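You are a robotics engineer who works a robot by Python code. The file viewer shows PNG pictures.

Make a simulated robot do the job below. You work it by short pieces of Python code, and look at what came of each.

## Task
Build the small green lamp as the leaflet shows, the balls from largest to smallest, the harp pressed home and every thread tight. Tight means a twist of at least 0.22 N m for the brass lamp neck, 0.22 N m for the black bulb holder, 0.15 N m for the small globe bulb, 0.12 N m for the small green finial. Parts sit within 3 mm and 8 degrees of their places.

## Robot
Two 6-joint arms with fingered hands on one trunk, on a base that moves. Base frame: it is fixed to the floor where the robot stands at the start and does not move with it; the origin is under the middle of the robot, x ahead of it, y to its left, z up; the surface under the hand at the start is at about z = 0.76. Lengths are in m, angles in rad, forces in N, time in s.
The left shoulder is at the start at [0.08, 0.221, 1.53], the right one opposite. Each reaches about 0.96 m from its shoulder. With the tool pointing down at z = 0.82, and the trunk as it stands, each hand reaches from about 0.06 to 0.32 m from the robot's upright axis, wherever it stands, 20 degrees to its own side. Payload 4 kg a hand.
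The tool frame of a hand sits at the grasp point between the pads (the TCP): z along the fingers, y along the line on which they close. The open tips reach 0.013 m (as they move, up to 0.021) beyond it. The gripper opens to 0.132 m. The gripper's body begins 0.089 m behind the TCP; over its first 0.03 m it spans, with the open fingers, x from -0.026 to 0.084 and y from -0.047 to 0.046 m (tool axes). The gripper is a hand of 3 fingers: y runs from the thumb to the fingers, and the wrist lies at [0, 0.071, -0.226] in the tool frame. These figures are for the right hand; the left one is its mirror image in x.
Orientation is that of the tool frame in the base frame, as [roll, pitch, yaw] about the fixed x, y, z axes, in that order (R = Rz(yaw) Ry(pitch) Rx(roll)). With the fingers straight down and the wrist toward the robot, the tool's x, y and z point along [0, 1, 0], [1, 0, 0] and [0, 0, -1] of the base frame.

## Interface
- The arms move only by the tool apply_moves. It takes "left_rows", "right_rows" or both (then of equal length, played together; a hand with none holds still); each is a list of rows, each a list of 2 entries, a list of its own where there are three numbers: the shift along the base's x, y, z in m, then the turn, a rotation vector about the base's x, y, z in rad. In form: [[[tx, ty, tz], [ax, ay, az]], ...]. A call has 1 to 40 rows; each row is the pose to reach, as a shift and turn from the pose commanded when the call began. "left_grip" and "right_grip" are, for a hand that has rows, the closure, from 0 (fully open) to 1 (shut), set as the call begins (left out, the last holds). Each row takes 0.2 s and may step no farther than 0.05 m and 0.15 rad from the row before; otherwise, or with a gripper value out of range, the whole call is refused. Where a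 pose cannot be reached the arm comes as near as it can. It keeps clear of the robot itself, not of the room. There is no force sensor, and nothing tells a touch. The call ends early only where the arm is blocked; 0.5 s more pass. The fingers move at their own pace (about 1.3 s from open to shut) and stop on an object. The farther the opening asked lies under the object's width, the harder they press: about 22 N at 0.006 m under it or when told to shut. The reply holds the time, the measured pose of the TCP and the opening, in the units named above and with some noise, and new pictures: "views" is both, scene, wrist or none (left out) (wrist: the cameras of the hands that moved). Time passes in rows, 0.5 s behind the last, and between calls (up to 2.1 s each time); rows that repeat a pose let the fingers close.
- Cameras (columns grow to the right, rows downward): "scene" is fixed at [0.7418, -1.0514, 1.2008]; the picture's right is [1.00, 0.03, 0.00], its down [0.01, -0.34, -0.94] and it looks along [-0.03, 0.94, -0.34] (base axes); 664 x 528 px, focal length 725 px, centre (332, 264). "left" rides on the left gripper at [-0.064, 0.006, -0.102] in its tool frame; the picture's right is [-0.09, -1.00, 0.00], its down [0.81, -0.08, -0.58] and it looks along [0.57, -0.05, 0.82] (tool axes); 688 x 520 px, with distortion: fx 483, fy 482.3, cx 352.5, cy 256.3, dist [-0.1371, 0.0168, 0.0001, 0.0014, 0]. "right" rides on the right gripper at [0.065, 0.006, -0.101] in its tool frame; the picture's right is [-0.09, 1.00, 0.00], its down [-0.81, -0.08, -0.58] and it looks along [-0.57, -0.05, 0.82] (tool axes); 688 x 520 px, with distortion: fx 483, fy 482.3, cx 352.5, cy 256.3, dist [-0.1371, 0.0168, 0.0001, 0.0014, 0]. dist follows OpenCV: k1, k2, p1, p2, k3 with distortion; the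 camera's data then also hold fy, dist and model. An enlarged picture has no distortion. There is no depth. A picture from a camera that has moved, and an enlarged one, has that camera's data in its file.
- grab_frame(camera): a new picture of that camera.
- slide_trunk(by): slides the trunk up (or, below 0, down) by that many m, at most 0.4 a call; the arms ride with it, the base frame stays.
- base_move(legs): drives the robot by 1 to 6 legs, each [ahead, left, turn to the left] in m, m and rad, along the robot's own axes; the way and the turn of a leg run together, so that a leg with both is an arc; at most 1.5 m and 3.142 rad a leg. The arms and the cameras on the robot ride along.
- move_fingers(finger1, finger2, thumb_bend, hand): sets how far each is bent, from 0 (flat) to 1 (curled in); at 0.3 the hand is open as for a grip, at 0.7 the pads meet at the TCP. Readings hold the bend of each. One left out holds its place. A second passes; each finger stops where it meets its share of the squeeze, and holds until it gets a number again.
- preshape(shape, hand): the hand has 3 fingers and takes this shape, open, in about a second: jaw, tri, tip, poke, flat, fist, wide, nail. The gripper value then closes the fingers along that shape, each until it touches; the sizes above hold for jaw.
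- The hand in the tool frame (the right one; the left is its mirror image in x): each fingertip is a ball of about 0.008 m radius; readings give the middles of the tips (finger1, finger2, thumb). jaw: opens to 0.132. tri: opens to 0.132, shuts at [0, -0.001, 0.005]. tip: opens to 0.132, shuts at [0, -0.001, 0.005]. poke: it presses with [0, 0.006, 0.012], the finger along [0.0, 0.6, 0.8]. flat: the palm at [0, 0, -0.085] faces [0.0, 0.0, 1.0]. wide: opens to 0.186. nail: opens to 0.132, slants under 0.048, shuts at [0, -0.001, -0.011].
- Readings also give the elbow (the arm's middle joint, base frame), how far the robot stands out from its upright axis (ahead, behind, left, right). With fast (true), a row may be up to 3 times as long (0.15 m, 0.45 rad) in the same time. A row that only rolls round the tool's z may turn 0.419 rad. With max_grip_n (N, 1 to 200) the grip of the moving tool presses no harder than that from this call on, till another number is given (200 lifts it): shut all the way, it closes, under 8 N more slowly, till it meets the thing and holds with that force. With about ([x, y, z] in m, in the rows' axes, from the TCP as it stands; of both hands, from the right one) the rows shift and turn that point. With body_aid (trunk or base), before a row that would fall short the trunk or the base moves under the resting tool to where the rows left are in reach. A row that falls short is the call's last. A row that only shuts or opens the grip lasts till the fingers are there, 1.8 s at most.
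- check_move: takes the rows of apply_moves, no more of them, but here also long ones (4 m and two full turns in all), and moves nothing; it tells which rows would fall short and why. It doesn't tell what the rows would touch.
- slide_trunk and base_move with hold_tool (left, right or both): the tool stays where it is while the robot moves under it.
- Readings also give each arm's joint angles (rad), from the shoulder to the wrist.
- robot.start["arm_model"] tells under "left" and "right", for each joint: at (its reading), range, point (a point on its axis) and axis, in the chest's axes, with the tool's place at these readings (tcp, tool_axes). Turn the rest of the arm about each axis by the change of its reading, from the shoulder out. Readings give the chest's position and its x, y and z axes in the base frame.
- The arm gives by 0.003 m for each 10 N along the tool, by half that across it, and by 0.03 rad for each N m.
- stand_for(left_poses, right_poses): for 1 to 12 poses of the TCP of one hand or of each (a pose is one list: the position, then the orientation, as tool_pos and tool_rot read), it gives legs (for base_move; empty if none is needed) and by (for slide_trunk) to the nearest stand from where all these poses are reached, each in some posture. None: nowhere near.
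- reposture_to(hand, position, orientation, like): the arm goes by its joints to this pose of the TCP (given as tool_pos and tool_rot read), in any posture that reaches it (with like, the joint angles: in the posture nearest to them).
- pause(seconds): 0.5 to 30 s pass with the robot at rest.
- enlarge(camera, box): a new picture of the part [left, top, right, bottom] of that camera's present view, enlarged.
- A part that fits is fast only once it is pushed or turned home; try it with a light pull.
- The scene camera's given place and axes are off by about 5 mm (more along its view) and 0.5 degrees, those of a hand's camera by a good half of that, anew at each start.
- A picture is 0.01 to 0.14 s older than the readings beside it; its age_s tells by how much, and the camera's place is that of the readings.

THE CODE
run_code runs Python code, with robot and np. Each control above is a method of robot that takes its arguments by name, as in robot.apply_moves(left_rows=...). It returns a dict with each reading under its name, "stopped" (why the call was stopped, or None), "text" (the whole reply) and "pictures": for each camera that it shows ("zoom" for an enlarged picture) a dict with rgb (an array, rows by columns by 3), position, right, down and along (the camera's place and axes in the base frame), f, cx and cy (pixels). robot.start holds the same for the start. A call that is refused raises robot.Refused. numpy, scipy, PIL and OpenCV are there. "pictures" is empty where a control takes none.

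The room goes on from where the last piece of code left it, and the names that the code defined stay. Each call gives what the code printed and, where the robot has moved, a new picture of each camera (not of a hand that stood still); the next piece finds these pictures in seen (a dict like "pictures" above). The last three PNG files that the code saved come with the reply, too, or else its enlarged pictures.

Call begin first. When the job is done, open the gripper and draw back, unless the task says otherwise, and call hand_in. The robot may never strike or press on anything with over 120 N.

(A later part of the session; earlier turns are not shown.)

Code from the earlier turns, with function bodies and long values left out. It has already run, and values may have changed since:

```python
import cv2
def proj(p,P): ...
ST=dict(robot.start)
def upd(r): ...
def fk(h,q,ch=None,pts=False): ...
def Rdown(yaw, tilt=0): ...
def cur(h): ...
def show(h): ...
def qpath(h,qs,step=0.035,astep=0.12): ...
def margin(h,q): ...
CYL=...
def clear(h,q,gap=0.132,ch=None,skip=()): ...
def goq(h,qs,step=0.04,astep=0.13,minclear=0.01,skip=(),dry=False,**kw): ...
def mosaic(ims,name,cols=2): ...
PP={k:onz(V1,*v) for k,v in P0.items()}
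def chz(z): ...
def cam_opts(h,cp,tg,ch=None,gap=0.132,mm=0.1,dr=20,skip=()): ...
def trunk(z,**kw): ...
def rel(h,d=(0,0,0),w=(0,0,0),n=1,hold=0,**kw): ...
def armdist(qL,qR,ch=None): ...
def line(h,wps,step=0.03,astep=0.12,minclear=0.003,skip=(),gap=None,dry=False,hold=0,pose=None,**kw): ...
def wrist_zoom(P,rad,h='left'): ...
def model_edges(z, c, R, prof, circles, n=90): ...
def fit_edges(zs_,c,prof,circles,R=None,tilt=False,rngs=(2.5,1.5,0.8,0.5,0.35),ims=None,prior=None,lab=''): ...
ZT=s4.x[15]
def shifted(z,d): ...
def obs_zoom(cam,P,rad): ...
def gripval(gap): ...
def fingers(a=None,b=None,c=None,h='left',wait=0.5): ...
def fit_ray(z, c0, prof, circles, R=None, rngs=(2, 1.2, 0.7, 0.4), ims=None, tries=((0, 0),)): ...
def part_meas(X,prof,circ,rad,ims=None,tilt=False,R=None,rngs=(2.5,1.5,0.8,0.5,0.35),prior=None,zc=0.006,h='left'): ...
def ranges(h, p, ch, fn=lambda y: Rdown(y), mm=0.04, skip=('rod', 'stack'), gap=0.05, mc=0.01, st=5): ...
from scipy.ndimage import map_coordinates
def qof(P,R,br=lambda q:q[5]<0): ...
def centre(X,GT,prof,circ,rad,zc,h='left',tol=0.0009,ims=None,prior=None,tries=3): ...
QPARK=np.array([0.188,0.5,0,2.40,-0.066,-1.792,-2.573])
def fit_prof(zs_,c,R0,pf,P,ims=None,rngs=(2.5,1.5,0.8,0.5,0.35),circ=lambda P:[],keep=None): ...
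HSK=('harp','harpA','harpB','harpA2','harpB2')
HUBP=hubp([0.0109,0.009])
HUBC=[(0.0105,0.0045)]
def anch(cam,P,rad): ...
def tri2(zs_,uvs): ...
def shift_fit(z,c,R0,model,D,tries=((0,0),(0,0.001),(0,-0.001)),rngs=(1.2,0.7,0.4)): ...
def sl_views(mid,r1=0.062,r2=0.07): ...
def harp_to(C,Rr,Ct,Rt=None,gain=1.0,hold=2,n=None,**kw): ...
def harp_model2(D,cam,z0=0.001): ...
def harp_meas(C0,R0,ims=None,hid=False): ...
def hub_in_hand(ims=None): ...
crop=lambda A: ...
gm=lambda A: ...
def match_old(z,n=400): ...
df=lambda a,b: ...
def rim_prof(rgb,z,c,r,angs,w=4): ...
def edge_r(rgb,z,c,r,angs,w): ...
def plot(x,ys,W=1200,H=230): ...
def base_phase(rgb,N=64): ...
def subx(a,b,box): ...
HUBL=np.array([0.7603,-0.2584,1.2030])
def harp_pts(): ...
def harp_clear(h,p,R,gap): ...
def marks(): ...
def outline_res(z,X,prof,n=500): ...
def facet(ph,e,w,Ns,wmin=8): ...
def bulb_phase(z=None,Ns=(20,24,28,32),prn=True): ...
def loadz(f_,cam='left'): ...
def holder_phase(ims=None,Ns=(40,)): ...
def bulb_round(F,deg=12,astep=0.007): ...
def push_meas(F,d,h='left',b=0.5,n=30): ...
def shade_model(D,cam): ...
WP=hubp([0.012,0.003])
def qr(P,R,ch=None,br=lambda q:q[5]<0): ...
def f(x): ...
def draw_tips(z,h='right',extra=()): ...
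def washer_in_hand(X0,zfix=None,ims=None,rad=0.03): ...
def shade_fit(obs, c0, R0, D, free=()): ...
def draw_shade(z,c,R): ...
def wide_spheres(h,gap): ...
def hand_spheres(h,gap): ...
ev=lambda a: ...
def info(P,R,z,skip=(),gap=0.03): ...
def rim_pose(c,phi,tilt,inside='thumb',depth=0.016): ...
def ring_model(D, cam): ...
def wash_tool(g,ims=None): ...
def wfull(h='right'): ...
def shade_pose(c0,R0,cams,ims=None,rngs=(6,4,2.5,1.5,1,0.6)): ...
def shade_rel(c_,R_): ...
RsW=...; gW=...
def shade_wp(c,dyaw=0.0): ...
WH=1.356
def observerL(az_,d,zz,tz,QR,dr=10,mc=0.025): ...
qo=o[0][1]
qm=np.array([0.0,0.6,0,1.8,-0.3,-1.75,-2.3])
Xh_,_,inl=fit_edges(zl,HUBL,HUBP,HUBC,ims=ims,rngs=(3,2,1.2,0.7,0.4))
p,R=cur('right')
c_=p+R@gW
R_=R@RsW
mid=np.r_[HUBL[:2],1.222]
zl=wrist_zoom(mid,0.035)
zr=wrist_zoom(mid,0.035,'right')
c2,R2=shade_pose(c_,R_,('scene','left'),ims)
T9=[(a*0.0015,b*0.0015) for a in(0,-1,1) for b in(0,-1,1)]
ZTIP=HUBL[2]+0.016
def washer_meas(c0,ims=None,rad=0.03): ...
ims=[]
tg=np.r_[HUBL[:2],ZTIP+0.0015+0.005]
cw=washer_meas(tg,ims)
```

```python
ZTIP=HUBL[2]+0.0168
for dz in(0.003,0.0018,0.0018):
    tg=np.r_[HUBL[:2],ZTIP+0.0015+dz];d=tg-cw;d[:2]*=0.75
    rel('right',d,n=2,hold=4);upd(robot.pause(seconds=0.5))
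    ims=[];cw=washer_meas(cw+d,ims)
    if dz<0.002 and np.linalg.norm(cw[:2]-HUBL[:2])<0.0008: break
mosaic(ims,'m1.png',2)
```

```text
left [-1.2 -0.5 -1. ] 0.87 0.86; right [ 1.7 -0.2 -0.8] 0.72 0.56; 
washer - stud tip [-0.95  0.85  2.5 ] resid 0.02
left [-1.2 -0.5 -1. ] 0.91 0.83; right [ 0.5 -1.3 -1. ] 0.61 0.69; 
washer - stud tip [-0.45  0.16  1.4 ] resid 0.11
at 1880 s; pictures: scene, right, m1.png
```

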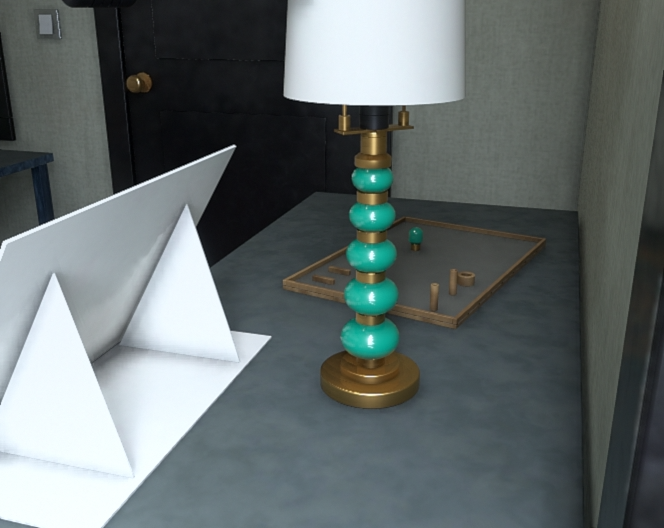

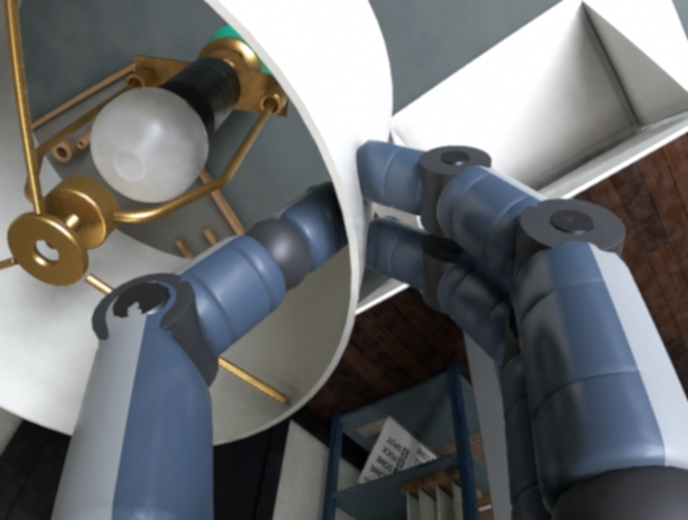

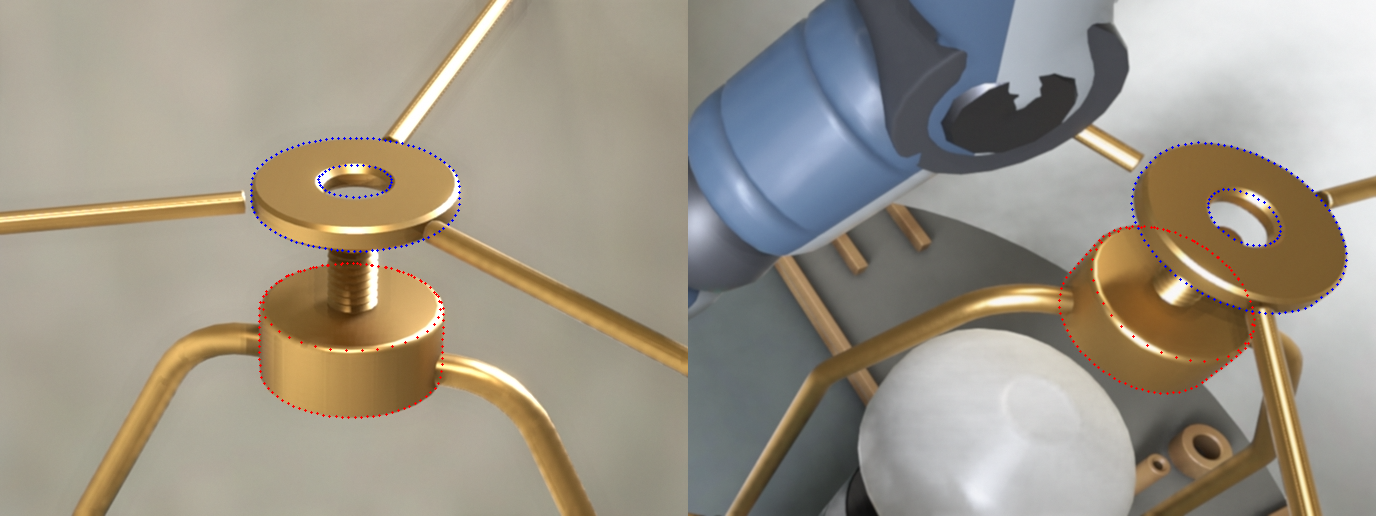

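```python
d=np.array([0.0003,-0.0001,-0.005]);rel('right',d,n=5,hold=4);upd(robot.pause(seconds=0.5))
ims=[];cw=washer_meas(cw+d,ims)
mosaic(ims,'m1.png',2)
```

```text
left [-1.2 -0.5 -1. ] 0.73 0.84; right [ 2.2 -0.7 -1.3] 0.56 0.73; 
washer - stud tip [ 0.94  0.25 -3.33] resid 0.16
at 1882 s; pictures: scene, right, m1.png
```

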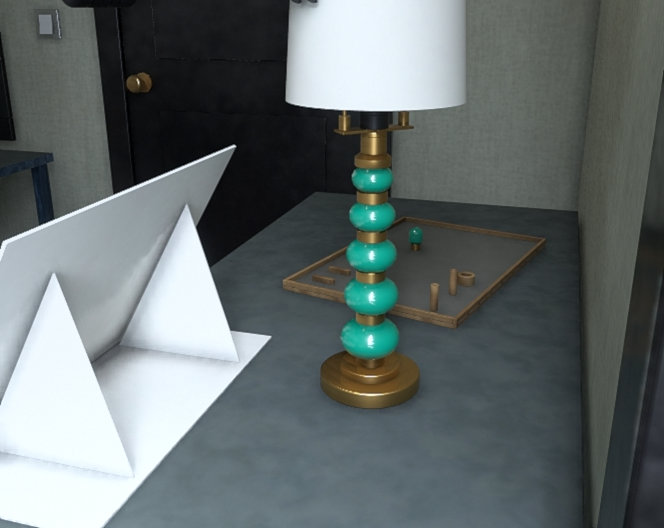

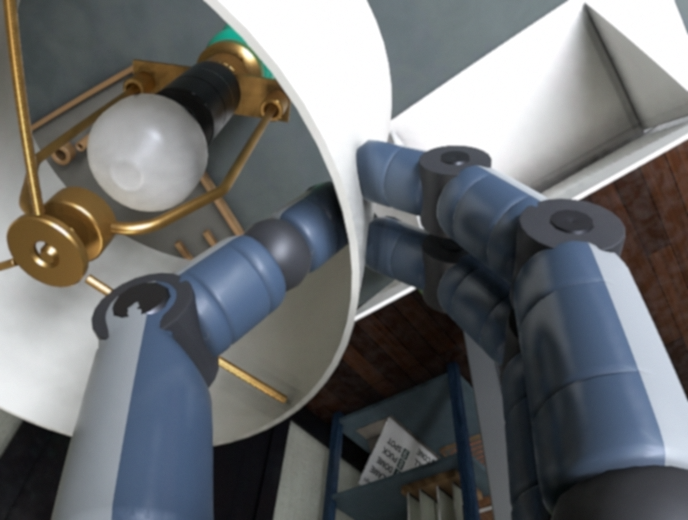

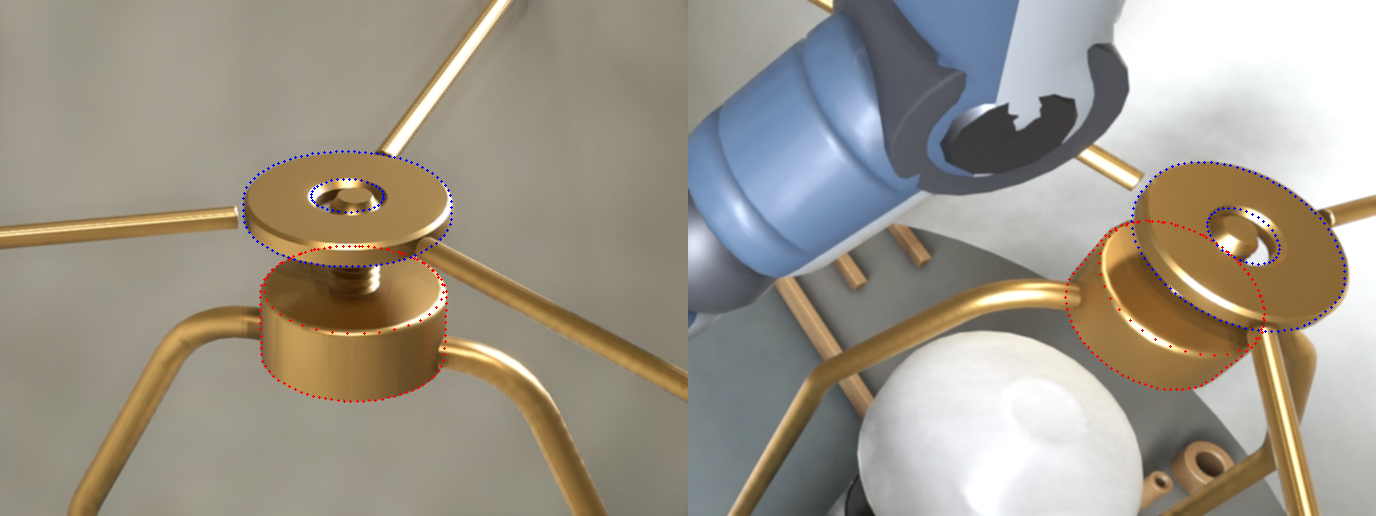

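```python
ims=[]
for dz in(-0.0045,-0.004):
    d=np.r_[(HUBL[:2]-cw[:2])*0.7,dz];rel('right',d,n=5,hold=4);upd(robot.pause(seconds=0.5))
    c0=cw+d;cw=washer_meas(c0,ims)
    if cw[2]-c0[2]>0.002: break
p,R=cur('right');c2,R2=shade_pose(cw,np.eye(3),('scene','left'),rngs=(2.5,1.5,1,0.6))
mosaic(ims,'m1.png',2)
```

```text
left [-1.3 -0.5 -1. ] 0.68 0.82; right [ 2.7 -0.5 -1.4] 0.51 0.79; 
washer - stud tip [ 0.4   0.01 -8.02] resid 0.13
left [-1.1 -0.4 -1. ] 0.54 0.79; right [ 1.9 -0.  -0.8] 0.48 0.75; 
washer - stud tip [  0.04   0.23 -11.93] resid 0.03
shade [ 0.7587 -0.2582  1.2083] lean deg [-0.   0.4] [0.31, 0.55]
at 1887 s; pictures: scene, right, m1.png
```

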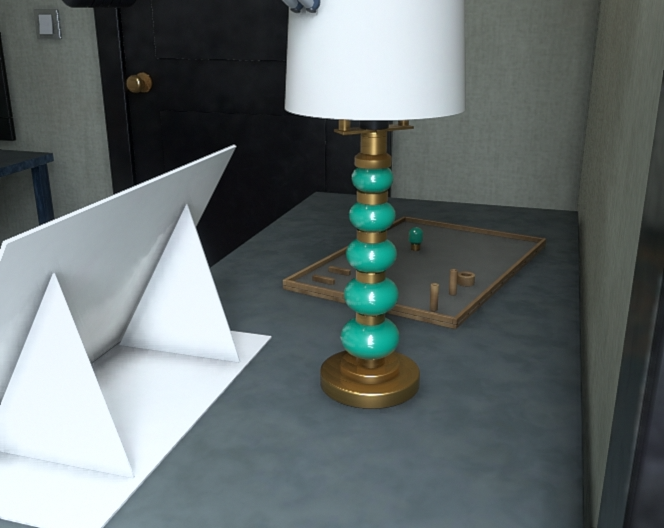

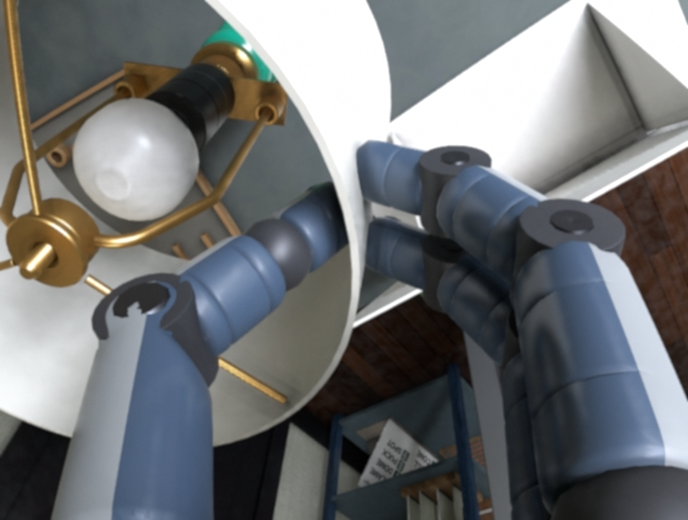

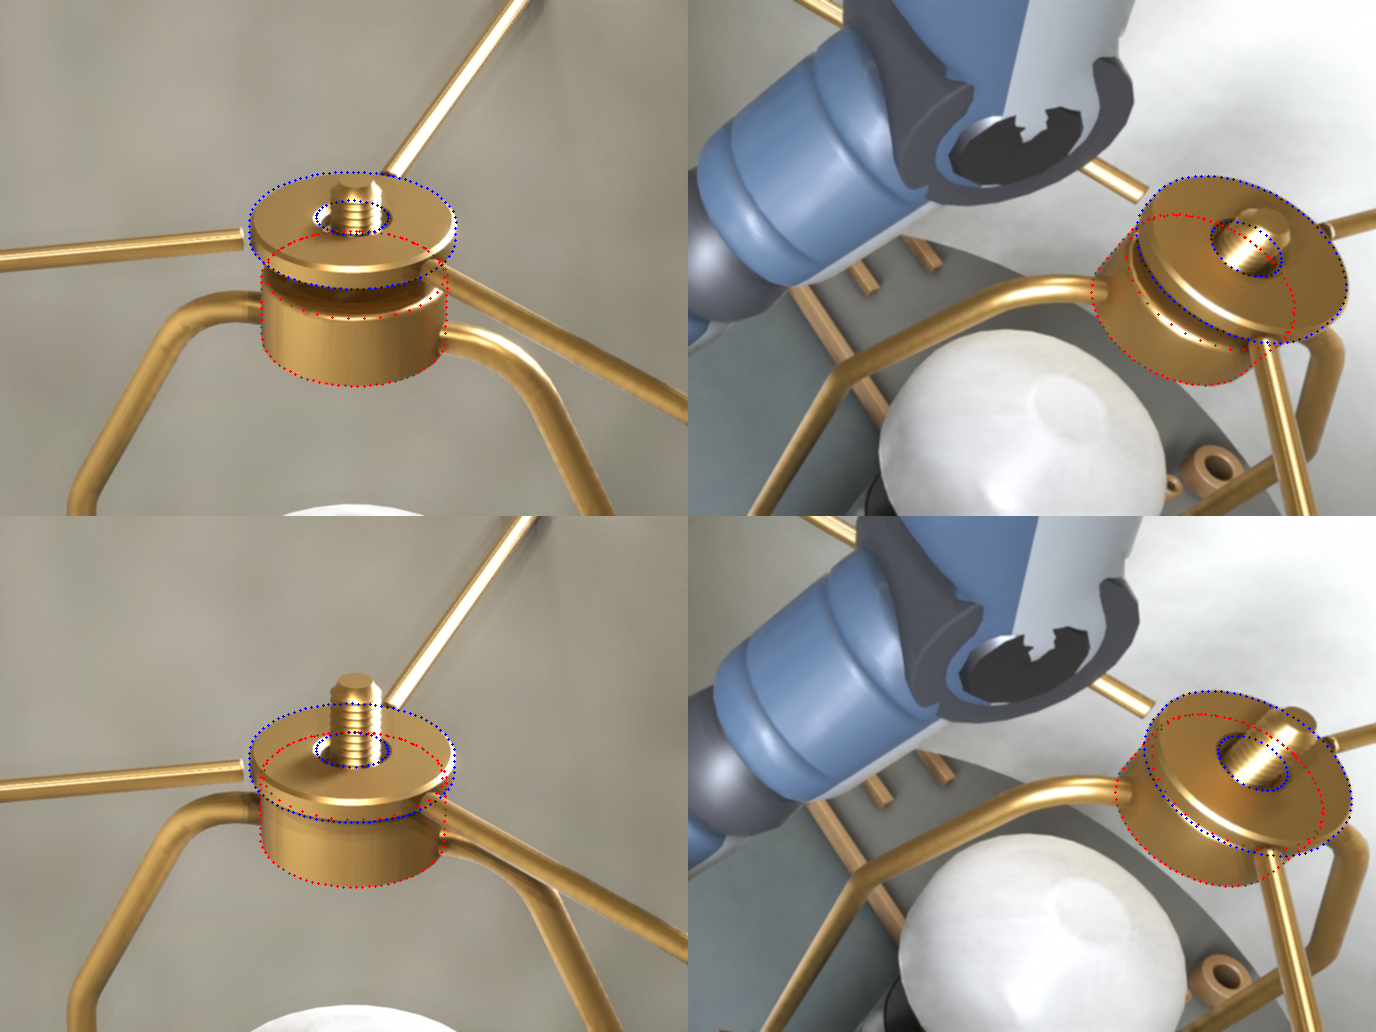

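```python
def spoke_az(z,c,guess=(57,177,297),rr=(0.016,0.045)):
    a=cv2.GaussianBlur(z['rgb'].astype(np.float32),(0,0),1.0);y=a[...,0]-a[...,2];out=[]
    for g in guess:
        ts=np.arange(g-40,g+40,0.25);sc=[]
        for t in ts:
            uv=proj(z,c+np.outer(np.linspace(*rr,25),ev(t)))-0.5;sc.append(np.percentile(map_coordinates(y,[uv[:,1],uv[:,0]],order=1,cval=0),30))
        sc=np.array(sc);w=np.maximum(sc-(sc.max()+np.median(sc))/2,0);out.append(round(float((w*ts).sum()/w.sum()),1))
    return out
def left_anch(rad=0.05):
    z=wrist_zoom(cw,rad);x,g=fit_ray(z,cw,WP,[],tries=T9);return shifted(z,cw-x)
print(spoke_az(left_anch(),cw))
rel('right',[0,0,-0.0005],hold=2)
for b in(0.70,0.68,0.65,0.6):
    fingers(b,b,b,h='right',wait=0)
upd(robot.pause(seconds=1.5))
ims=[];cw=washer_meas(cw,ims);print(spoke_az(left_anch(),cw))
c2,R2=shade_pose(cw,np.eye(3),('scene','left'),ims,rngs=(2.5,1.5,1,0.6))
mosaic(ims,'m1.png',2)
```

```text
[54.4, 174.3, 296.9]
tips [[12.0, 7.2, 4.0], [-12.6, 8.5, 4.2], [0.3, -9.4, 2.0]] [0.7, 0.7, 0.69]
tips [[11.7, 11.2, 4.6], [-12.2, 12.1, 4.6], [-0.4, -11.6, 4.1]] [0.68, 0.68, 0.68]
tips [[12.0, 16.0, 5.1], [-12.1, 16.1, 4.5], [0.2, -17.1, 3.7]] [0.65, 0.65, 0.65]
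tips [[12.0, 23.4, 4.9], [-11.4, 23.9, 4.6], [-0.3, -26.4, 4.3]] [0.6, 0.6, 0.6]
left [-1.2 -0.5 -1. ] 0.54 0.79; right [ 1.4 -1.5 -1.4] 0.48 0.75; 
washer - stud tip [  0.48   0.66 -11.81] resid 0.01
[53.5, 173.9, 296.4]
shade [ 0.759  -0.258   1.2083] lean deg [-0.1  0.1] [0.28, 0.49]
at 1894 s; pictures: scene, right, m1.png
```

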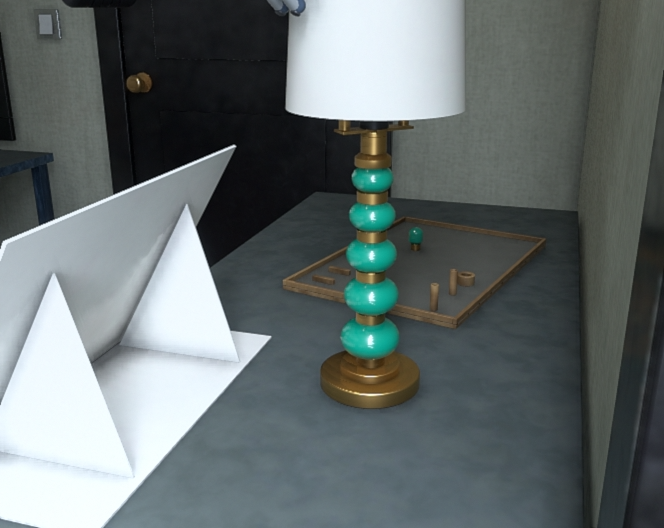

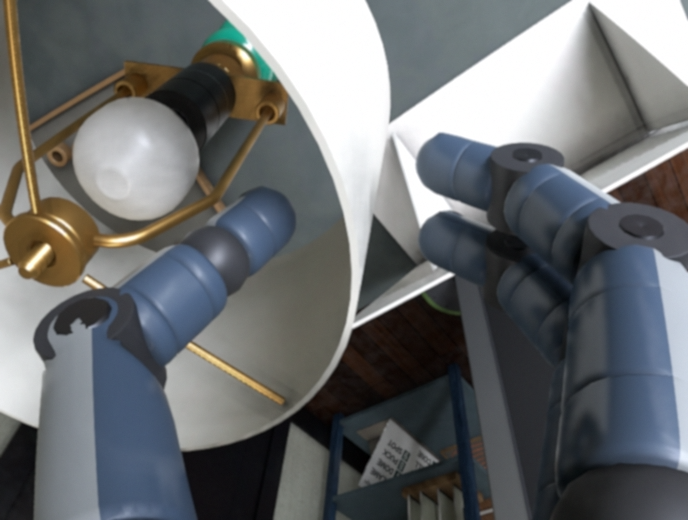

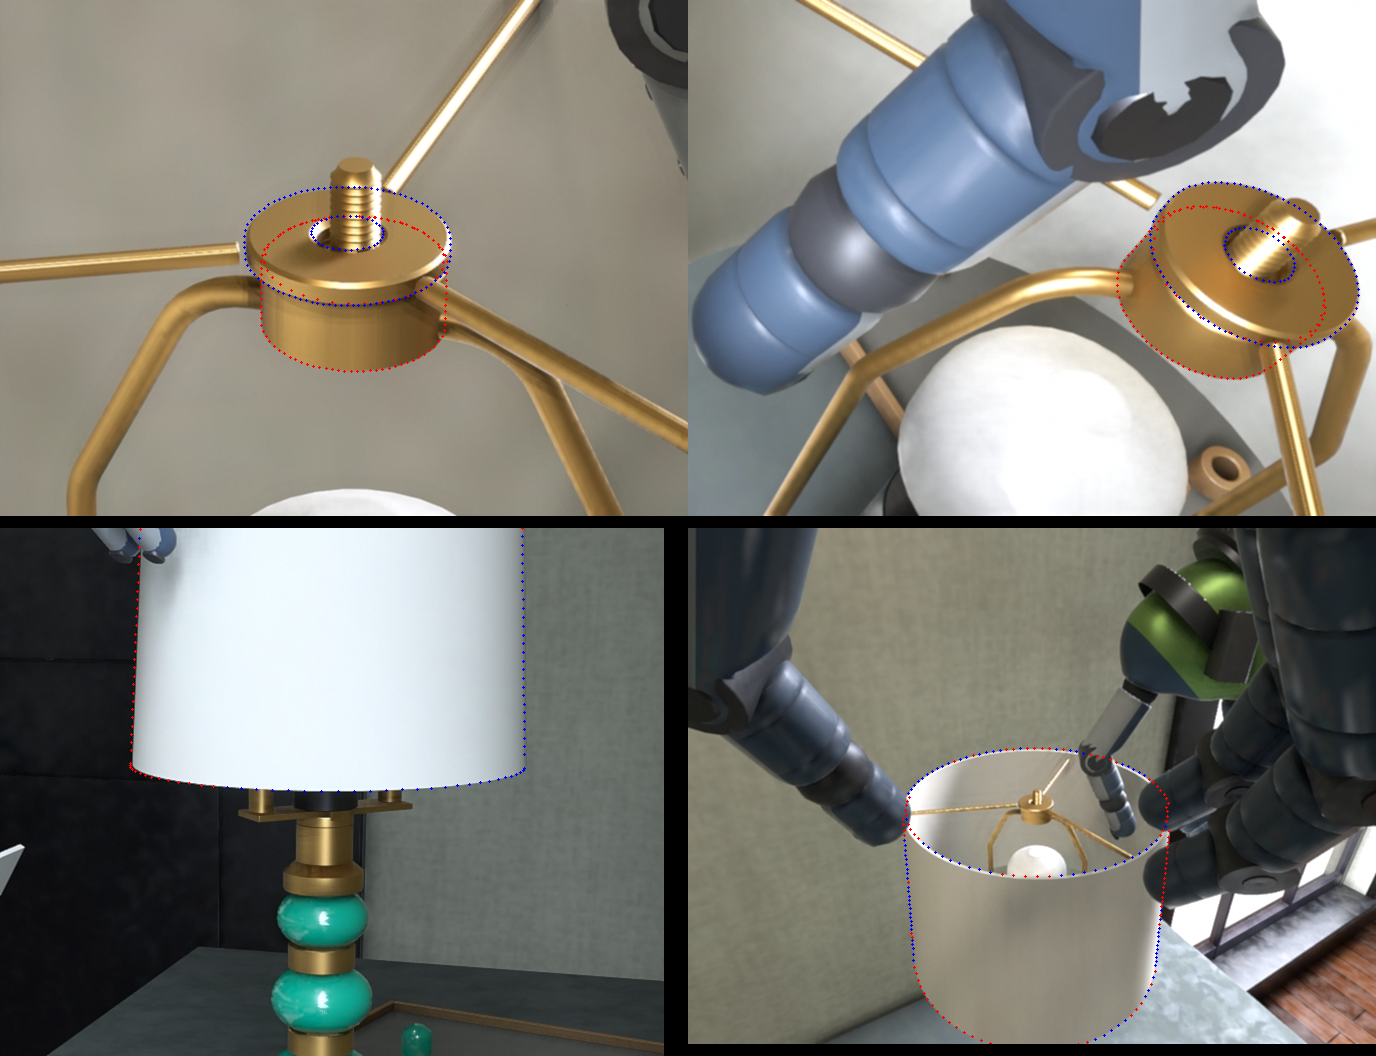

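```python
p,R=cur('right')
line('right',[(p+[0,0,0.06],R)],step=0.012,hold=1)
CYL['shadeL']=[HUBL[0],HUBL[1],0.097,1.216]
print(QPARK,fk('right',QPARK)[0],PP['fin'],CYL['fin'])
FIN=np.array([0.8531,0.2409,ZT])
for z in(1.29,1.33,1.38,1.42):
    print(z,ranges('left',FIN+[0,0,0.03],chz(z),skip=('fin',),gap=0.045,st=5))
for z in(1.5,1.54,1.58):
    print(z,ranges('left',np.r_[HUBL[:2],1.245],chz(z),skip=HSK,gap=0.045,st=5,mc=0.005),ranges('left',np.r_[HUBL[:2],1.27],chz(z),skip=HSK,gap=0.045,st=5,mc=0.005))
q0=np.array(ST['right_joint angles']);print(q0)
Q=qpath('right',[QPARK],0.04,0.13)
for q in Q[::4]: print(q.round(2),fk('right',q)[0].round(3),clear('right',q,0.04),round(armdist(ST['left_joint angles'],q),3))
```

```text
line 6 clear (0.019, 'harp') margin 0.24 arms 0.105
[ 0.188  0.5    0.     2.4   -0.066 -1.792 -2.573] [ 0.5845 -0.4251  1.4241] [0.8531 0.2409 0.7673] [np.float64(0.8531185527996814), np.float64(0.24086220094445632), 0.013, 0.81]
1.29 [(65, 160, '+'), (65, 175, '-'), (195, 305, '-'), (210, 305, '+')]
1.33 [(55, 160, '+'), (55, 175, '-'), (195, 315, '-'), (210, 315, '+')]
1.38 [(80, 160, '+'), (80, 175, '-'), (195, 285, '-'), (210, 285, '+')]
1.42 [(105, 165, '+'), (105, 175, '-'), (195, 265, '-'), (205, 265, '+')]
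1.5 [(45, 110, '+'), (45, 125, '-'), (155, 230, '-'), (165, 230, '+')] [(50, 110, '+'), (50, 125, '-'), (155, 225, '-'), (165, 225, '+')]
1.54 [(40, 110, '+'), (40, 125, '-'), (150, 240, '-'), (165, 240, '+')] [(45, 110, '+'), (45, 125, '-'), (150, 235, '-'), (165, 235, '+')]
1.58 [(25, 110, '+'), (25, 125, '-'), (150, 250, '-'), (165, 250, '+')] [(30, 110, '+'), (30, 125, '-'), (150, 245, '-'), (165, 245, '+')]
[-0.017  0.581  0.     1.71   0.635 -1.773  2.436]
[-0.01  0.58  0.    1.73  0.62 -1.77  2.31] [ 0.698 -0.327  1.267] (0.04, 'shadeL') 0.122
[ 0.01  0.57  0.    1.8   0.55 -1.78  1.81] [ 0.726 -0.377  1.298] (0.067, 'shadeL') 0.134
[ 0.03  0.56  0.    1.87  0.48 -1.78  1.31] [ 0.75  -0.41   1.346] (0.112, 'shadeL') 0.137
[ 0.05  0.55  0.    1.93  0.41 -1.78  0.81] [ 0.763 -0.421  1.399] (0.152, 'shadeL') 0.141
[ 0.07  0.55  0.    2.    0.34 -1.78  0.31] [ 0.764 -0.413  1.446] (0.175, 'shadeL') 0.145
[ 0.09  0.54  0.    2.07  0.27 -1.78 -0.19] [ 0.752 -0.394  1.476] (0.193, 'wall') 0.15
[ 0.11  0.53  0.    2.14  0.2  -1.78 -0.69] [ 0.729 -0.373  1.485] (0.219, 'wall') 0.155
[ 0.13  0.52  0.    2.21  0.13 -1.79 -1.2 ] [ 0.699 -0.362  1.476] (0.235, 'shadeL') 0.16
[ 0.15  0.51  0.    2.28  0.06 -1.79 -1.7 ] [ 0.662 -0.369  1.455] (0.229, 'shadeL') 0.163
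[ 0.17  0.51  0.    2.35 -0.01 -1.79 -2.2 ] [ 0.619 -0.395  1.433] (0.217, 'shadeL') 0.173
at 1896 s; pictures: scene, right
```

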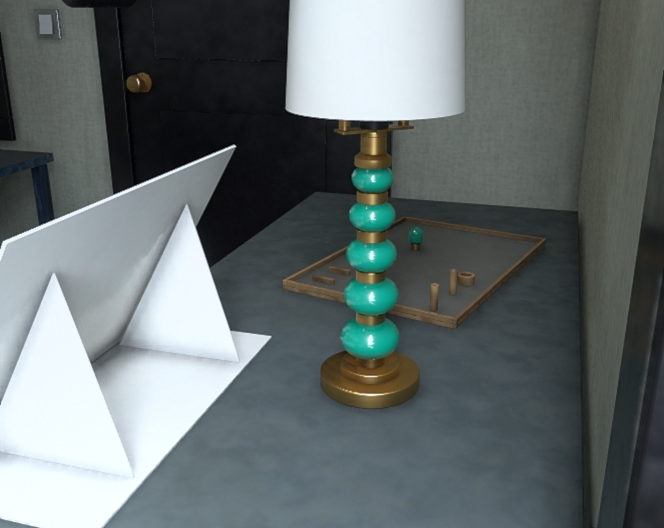

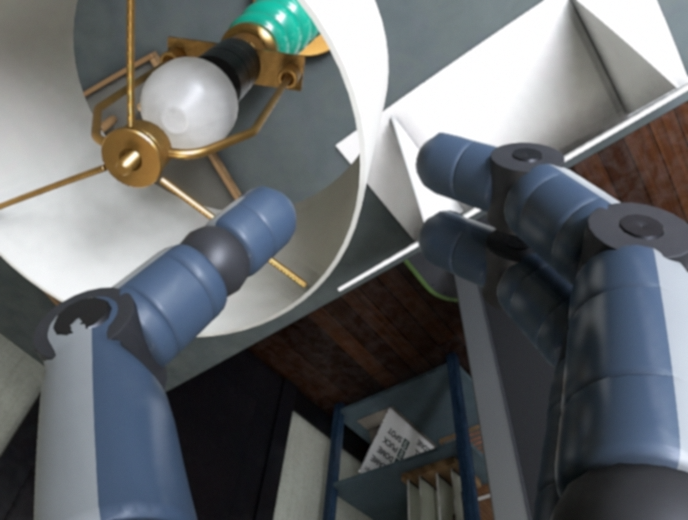

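```python
PF=np.r_[HUBL[:2],1.245]
QLs=[qof(PF+[0,0,dz],Rdown(np.radians(y)),lambda q:q[5]<0 and q[6]<0) for y in(152,175,200,225,245) for dz in(0,0.03)];print([None if q is None else q.round(2).tolist() for q in QLs[::2]])
QLs=[q for q in QLs if q is not None]
def observerR(az_,d,zz,tz,QL,dr=10,mc=0.03):
    c=np.r_[HUBL[:2]+d*ev(az_)[:2],zz]
    o=[(r,q,cl,round(min(armdist(x,q) for x in QL),3),round(float(margin('right',q)),2)) for r,p,q,cl in cam_opts('right',c,np.r_[HUBL[:2],tz],dr=dr,mm=0.07,gap=0.132) if cl[0]>mc and q[5]<0]
    return sorted(o,key=lambda x:-min(x[2][0],x[3]))
for az_ in(210,230,250):
  for d,zz in((0.27,1.28),(0.3,1.29)):
    o=observerR(az_,d,zz,1.225,QLs)
    print(az_,d,zz,[(a,b.round(2).tolist(),c,e,m) for a,b,c,e,m in o[:3]])
qp=np.array([0.3,0.5,0,2.3,0.5,-1.75,2.0])
for z in(1.58,1.45,1.36): print(z,fk('right',qp,chz(z))[0],clear('right',qp,0.132,chz(z)))
```

```text
[[-0.47, 0.79, 0.0, 1.28, -0.17, -1.39, -2.91], [-0.51, 0.83, 0.0, 1.2, -0.43, -1.47, -2.52], [-0.54, 0.9, 0.0, 1.05, -0.63, -1.63, -2.12], [-0.54, 1.02, 0.0, 0.82, -0.72, -1.81, -1.72], [-0.54, 1.16, 0.0, 0.53, -0.68, -1.91, -1.35]]
210 0.27 1.28 [(0, [0.36, 0.18, 0.0, 1.39, 1.84, -1.88, -0.26], (0.068, 'shadeL'), np.float64(0.076), 0.12), (-180, [0.07, 0.09, 0.0, 2.22, 0.04, -1.28, -2.25], (0.067, 'shadeL'), np.float64(0.076), 0.34), (10, [0.35, 0.12, 0.0, 1.43, 1.94, -1.79, -0.14], (0.066, 'shadeL'), np.float64(0.074), 0.22)]
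210 0.3 1.29 [(-180, [0.14, 0.07, 0.0, 2.29, 0.09, -1.34, -2.3], (0.096, 'shadeL'), np.float64(0.101), 0.28), (0, [0.43, 0.14, 0.0, 1.46, 1.85, -1.93, -0.19], (0.096, 'shadeL'), np.float64(0.101), 0.07), (170, [0.11, -0.0, 0.0, 2.32, 0.05, -1.17, -2.39], (0.094, 'shadeL'), np.float64(0.103), 0.25)]
230 0.27 1.28 [(-180, [0.24, 0.29, 0.0, 1.94, 0.49, -1.31, -2.66], (0.067, 'shadeL'), np.float64(0.075), 0.34), (170, [0.24, 0.23, 0.0, 1.99, 0.53, -1.17, -2.8], (0.065, 'shadeL'), np.float64(0.077), 0.2), (-170, [0.25, 0.36, 0.0, 1.87, 0.47, -1.44, -2.55], (0.063, 'shadeL'), np.float64(0.072), 0.45)]
230 0.3 1.29 [(-180, [0.31, 0.3, 0.0, 1.96, 0.53, -1.37, -2.7], (0.096, 'shadeL'), np.float64(0.1), 0.3), (170, [0.31, 0.24, 0.0, 2.01, 0.58, -1.24, -2.84], (0.094, 'shadeL'), np.float64(0.103), 0.17), (-170, [0.31, 0.37, 0.0, 1.9, 0.5, -1.5, -2.58], (0.093, 'shadeL'), np.float64(0.098), 0.42)]
250 0.27 1.28 [(-170, [0.28, 0.62, 0.0, 1.44, 0.72, -1.48, -2.91], (0.063, 'shadeL'), np.float64(0.072), 0.09), (-160, [0.27, 0.69, 0.0, 1.34, 0.66, -1.56, -2.81], (0.061, 'shadeL'), np.float64(0.069), 0.2), (150, [0.33, 0.39, 0.0, 1.63, 1.14, -1.12, 2.74], (0.061, 'shadeL'), np.float64(0.073), 0.26)]
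250 0.3 1.29 [(160, [0.37, 0.47, 0.0, 1.6, 1.02, -1.25, 2.92], (0.092, 'shadeL'), np.float64(0.101), 0.08), (-160, [0.31, 0.71, 0.0, 1.32, 0.67, -1.6, -2.84], (0.09, 'shadeL'), np.float64(0.095), 0.16), (140, [0.4, 0.38, 0.0, 1.61, 1.32, -1.13, 2.5], (0.09, 'shadeL'), np.float64(0.097), 0.5)]
1.58 [ 0.5983 -0.5107  1.433 ] (0.247, 'board')
1.45 [ 0.5983 -0.5107  1.303 ] (0.155, 'shadeL')
1.36 [ 0.5983 -0.5107  1.213 ] (0.114, 'board')
at 1896 s; pictures: none, as the robot has not moved
```

```python
goq('right',[QPARK],grip=0.0)
brn=lambda q:q[5]<0 and q[6]<0
RF=Rdown(np.radians(220))
qa=np.array(ST['left_joint angles']);qa[0]=-0.25
qb=qof(np.r_[FIN[:2],1.12],RF,brn);print(qb)
goq('left',[qa,qb],grip=gripval(0.046))
trunk(1.38)
line('left',[(FIN+[0,0,0.09],RF)],hold=2)
ims=[wrist_zoom(FIN+[0,0,0.02],0.035)['rgb'][::-1,::-1],obs_zoom('scene',FIN+[0,0,0.02],0.03)['rgb']];mosaic(ims,'m1.png',2);show('left')
```

```text
rows 40 clear (0.039, 'harp') margin 0.166
right pos [ 0.5889 -0.427   1.4242] rot [-2.806  0.489 -2.382] gap 0.1318 q [ 0.192  0.508  0.     2.396 -0.056 -1.799 -2.574] t 1904.4
[ 0.2915  0.4999  0.      1.4096 -0.4325 -1.3583 -2.4787]
rows 13 clear (0.081, 'shadeL') margin 0.162
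left pos [0.8541 0.238  1.1195] rot [ 3.14  -0.006 -0.869] gap 0.0465 q [ 0.288  0.49   0.     1.431 -0.431 -1.365 -2.473] t 1908.3
left (0.102, 'fin')
right (0.119, 'board')
None [0.1171, 0.0025, 1.3823]
line 3 clear (0.039, 'fin') margin 0.56 arms 0.312
left pos [0.8525 0.238  0.8555] rot [-3.141  0.004 -0.871] gap 0.0465 q [ 0.284  0.457  0.     1.285 -0.464 -1.206 -2.395] t 1912.6
at 1913 s; pictures: scene, right, left, m1.png
```

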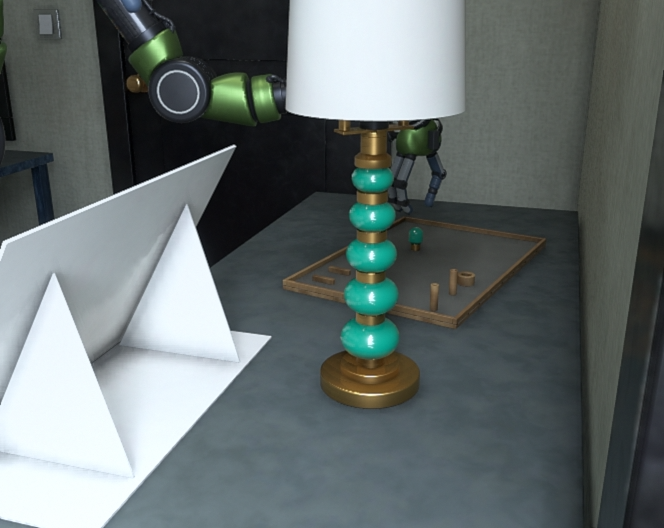

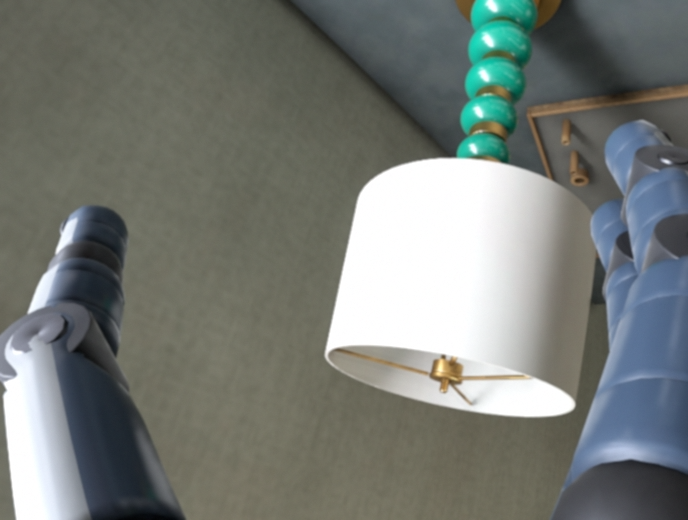

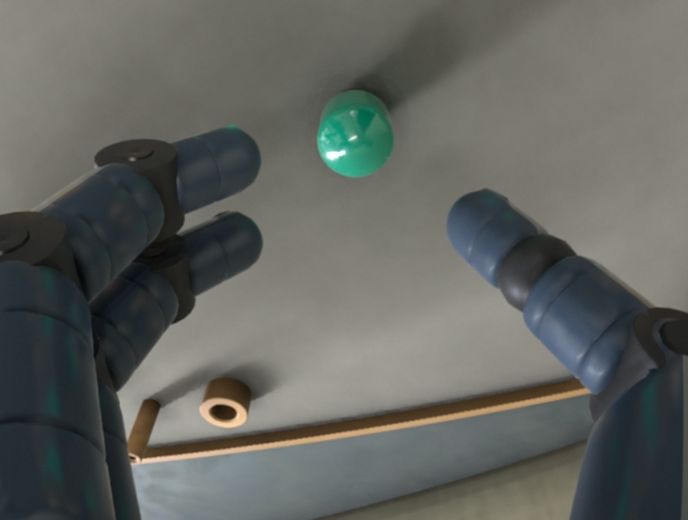

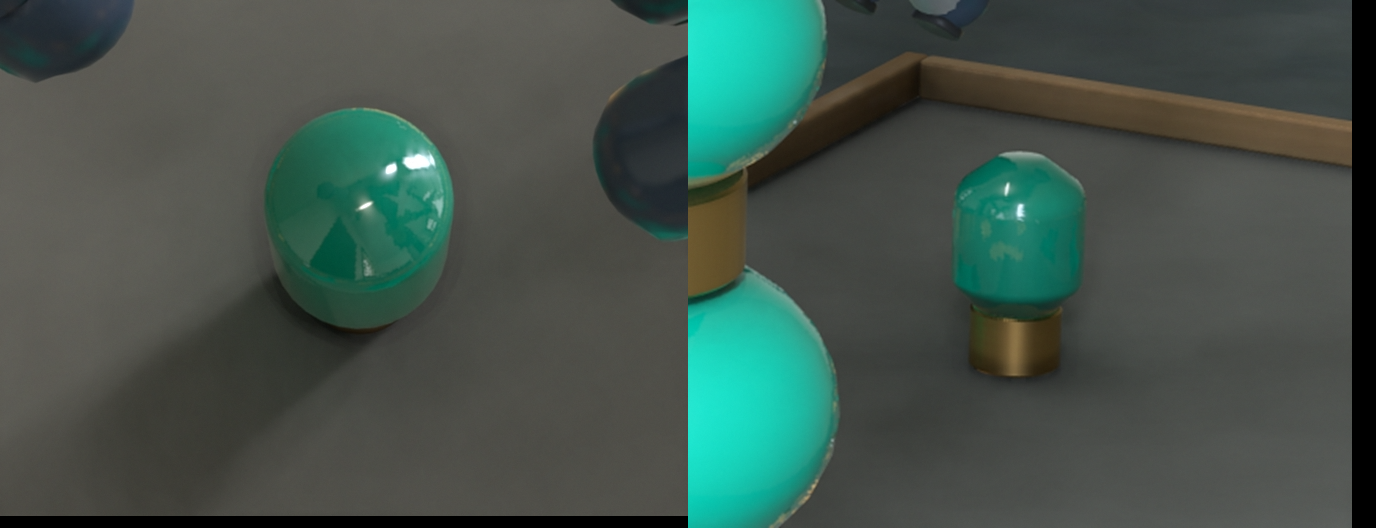

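```python
zl=wrist_zoom(FIN+[0,0,0.02],0.035);zs=obs_zoom('scene',FIN+[0,0,0.02],0.03)
finp=lambda P:[(0.009,0.0),(P[0]-0.0005,P[1]-0.0012),(P[0],P[1]),(P[0],P[2]),(P[0]-0.0009,P[2]+0.0025),(P[3],P[4]),(0.002,P[5])]
ims=[];X_,R_,P_=fit_prof([zl,zs],FIN,np.eye(3),finp,np.array([0.013,0.018,0.033,0.006,0.042,0.0438]),ims=ims,keep=lambda k,L:(L[:,2]>0.0155)|(L[:,2]<0.0005))
print(X_,R_[:,2],P_);mosaic(ims,'m1.png',2)
```

```text
[0.8533 0.238  0.7677] [-0.012   0.0038  0.9999] [0.0127 0.017  0.0338 0.0053 0.0413 0.0428]
at 1913 s; pictures: m1.png
```

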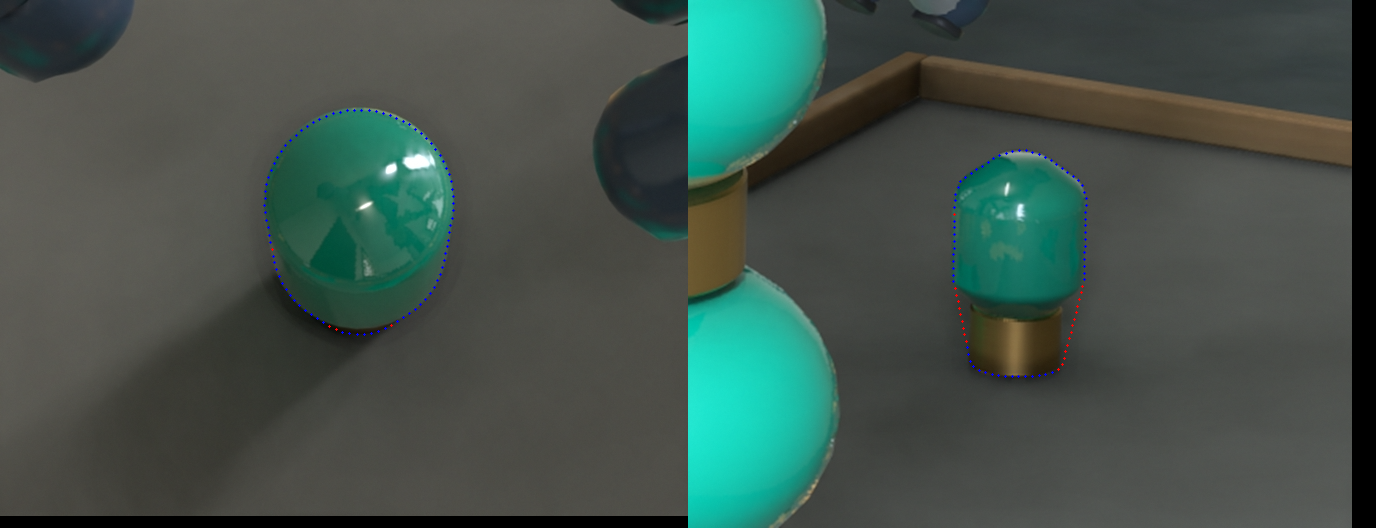

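```python
FINP=finp(P_);FING=FINP[1:];FIN=np.r_[X_[:2],ZT]
GTF=np.array([0,0.0019,0.0308])
line('left',[(FIN-RF@GTF+[0,0,0.025],RF)],hold=2,skip=('fin',),step=0.02)
line('left',[(FIN-RF@GTF,RF)],hold=2,skip=('fin',),step=0.01)
ims=[];Xf=centre(FIN,GTF,FINP,[],0.03,0.022,ims=ims,tol=0.0007,prior=[10,10,1000]);print(Xf)
rel('left',[0,0,0],hold=6,grip=1.0,max_grip_n=6);print(ST['left_fingertips'],ST['left_finger_gap'])
ims=[ims[-1],obs_zoom('scene',FIN+[0,0,0.03],0.035)['rgb']]
rel('left',[0,0,0.04],n=6,hold=2)
p,R=cur('left');Xf,Rf_=part_meas(p+R@GTF,FINP,[],0.03,ims=ims,tilt=True,zc=0.022);print((R.T@(Xf-p)*1000).round(1))
ims.append(obs_zoom('scene',Xf+[0,0,0.02],0.035)['rgb'])
mosaic(ims,'m1.png',2)
```

```text
line 2 clear (0.051, 'table') margin 0.64 arms 0.312
line 3 clear (0.026, 'table') margin 0.67 arms 0.312
grip off [0.3 0.6 0.8] [0.91] 0 [0.8525 0.2376 0.7673]
[[-0.012, 0.0159, 0.0056], [0.0121, 0.0175, 0.0071], [0.0006, -0.0187, 0.0036]] 0.0179
part [0.8543 0.238  0.8083] [ 0.0088 -0.0154  0.9998] [0.82]
[-0.   1.5 29.9]
at 1919 s; pictures: scene, left, m1.png
```

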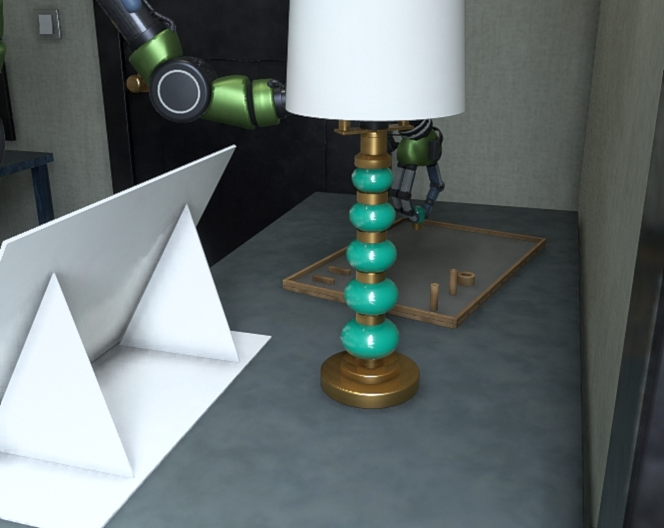

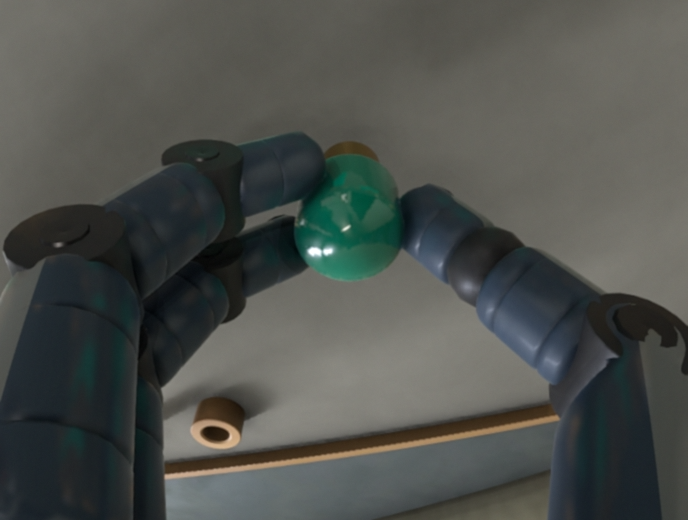

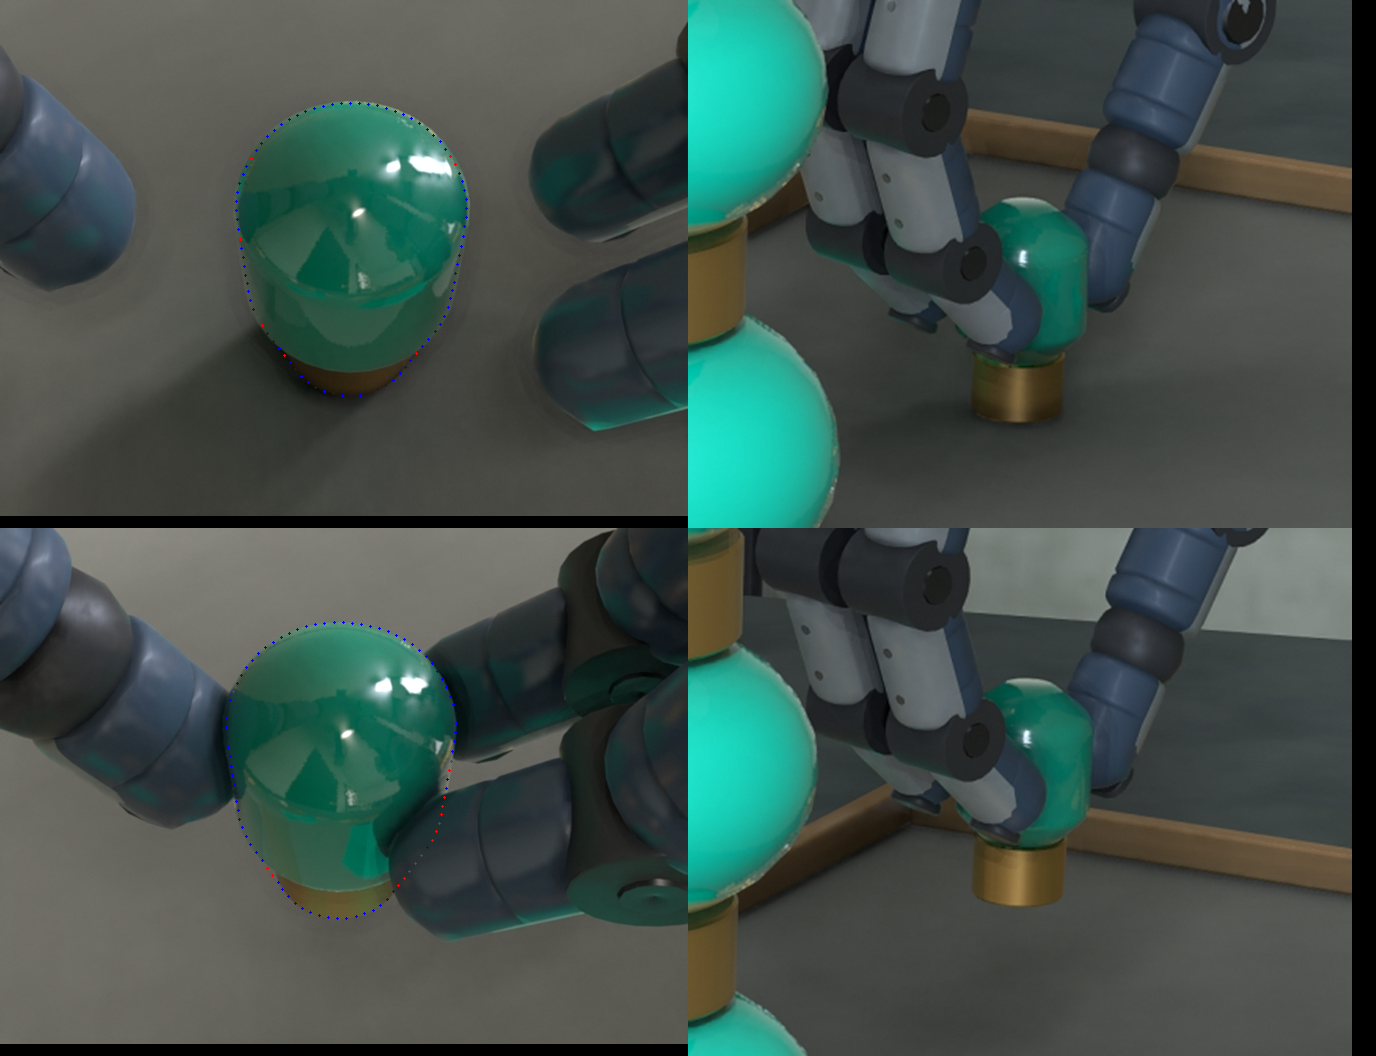

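```python
p,R=cur('left');gF=R.T@(Xf-p);RfH=R.T@Rf_;CYL.pop('fin')
line('left',[(np.array([0.85,0.2,1.1]),RF)],step=0.025,hold=1)
trunk(1.58)
o=observerR(232,0.27,1.275,1.225,QLs);qo=[x for x in o if x[1][6]<0 and abs(x[0])>150][0][1];print(qo)
goq('right',[qo])
RF2=Rdown(np.radians(238));XT_=np.r_[HUBL[:2],ZTIP+0.022]
line('left',[(np.array([0.8,-0.05,1.3]),Rdown(np.radians(225))),(XT_-RF2@gF+[0,0,0.01],RF2),(XT_-RF2@gF,RF2)],step=0.022,hold=3)
p,R=cur('left');Xf=p+R@gF;mid=np.r_[HUBL[:2],1.235]
mosaic([wrist_zoom(mid,0.035)['rgb'][::-1,::-1],wrist_zoom(mid,0.035,'right')['rgb'][::-1,::-1]],'m1.png',2);show('left')
```

```text
line 11 clear (0.089, 'table') margin 0.25 arms 0.312
left (0.242, 'wall')
right (0.122, 'board')
None [0.1186, 0.0015, 1.5775]
[ 0.2593  0.3099  0.      1.8978  0.5437 -1.3037 -2.7039]
rows 6 clear (0.065, 'shadeL') margin 0.251
right pos [ 0.6735 -0.3808  1.2431] rot [-3.05   0.767 -2.101] gap 0.1318 q [ 0.258  0.312  0.     1.887  0.545 -1.292 -2.714] t 1927.2
line 23 clear (0.04, 'harp') margin 0.02 arms 0.110
left pos [ 0.7599 -0.2539  1.2714] rot [ 3.14  -0.001 -0.559] gap 0.0184 q [-0.539  1.077  0.     0.799 -0.738 -1.969 -1.567] t 1933.3
at 1933 s; pictures: scene, right, left, m1.png
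```

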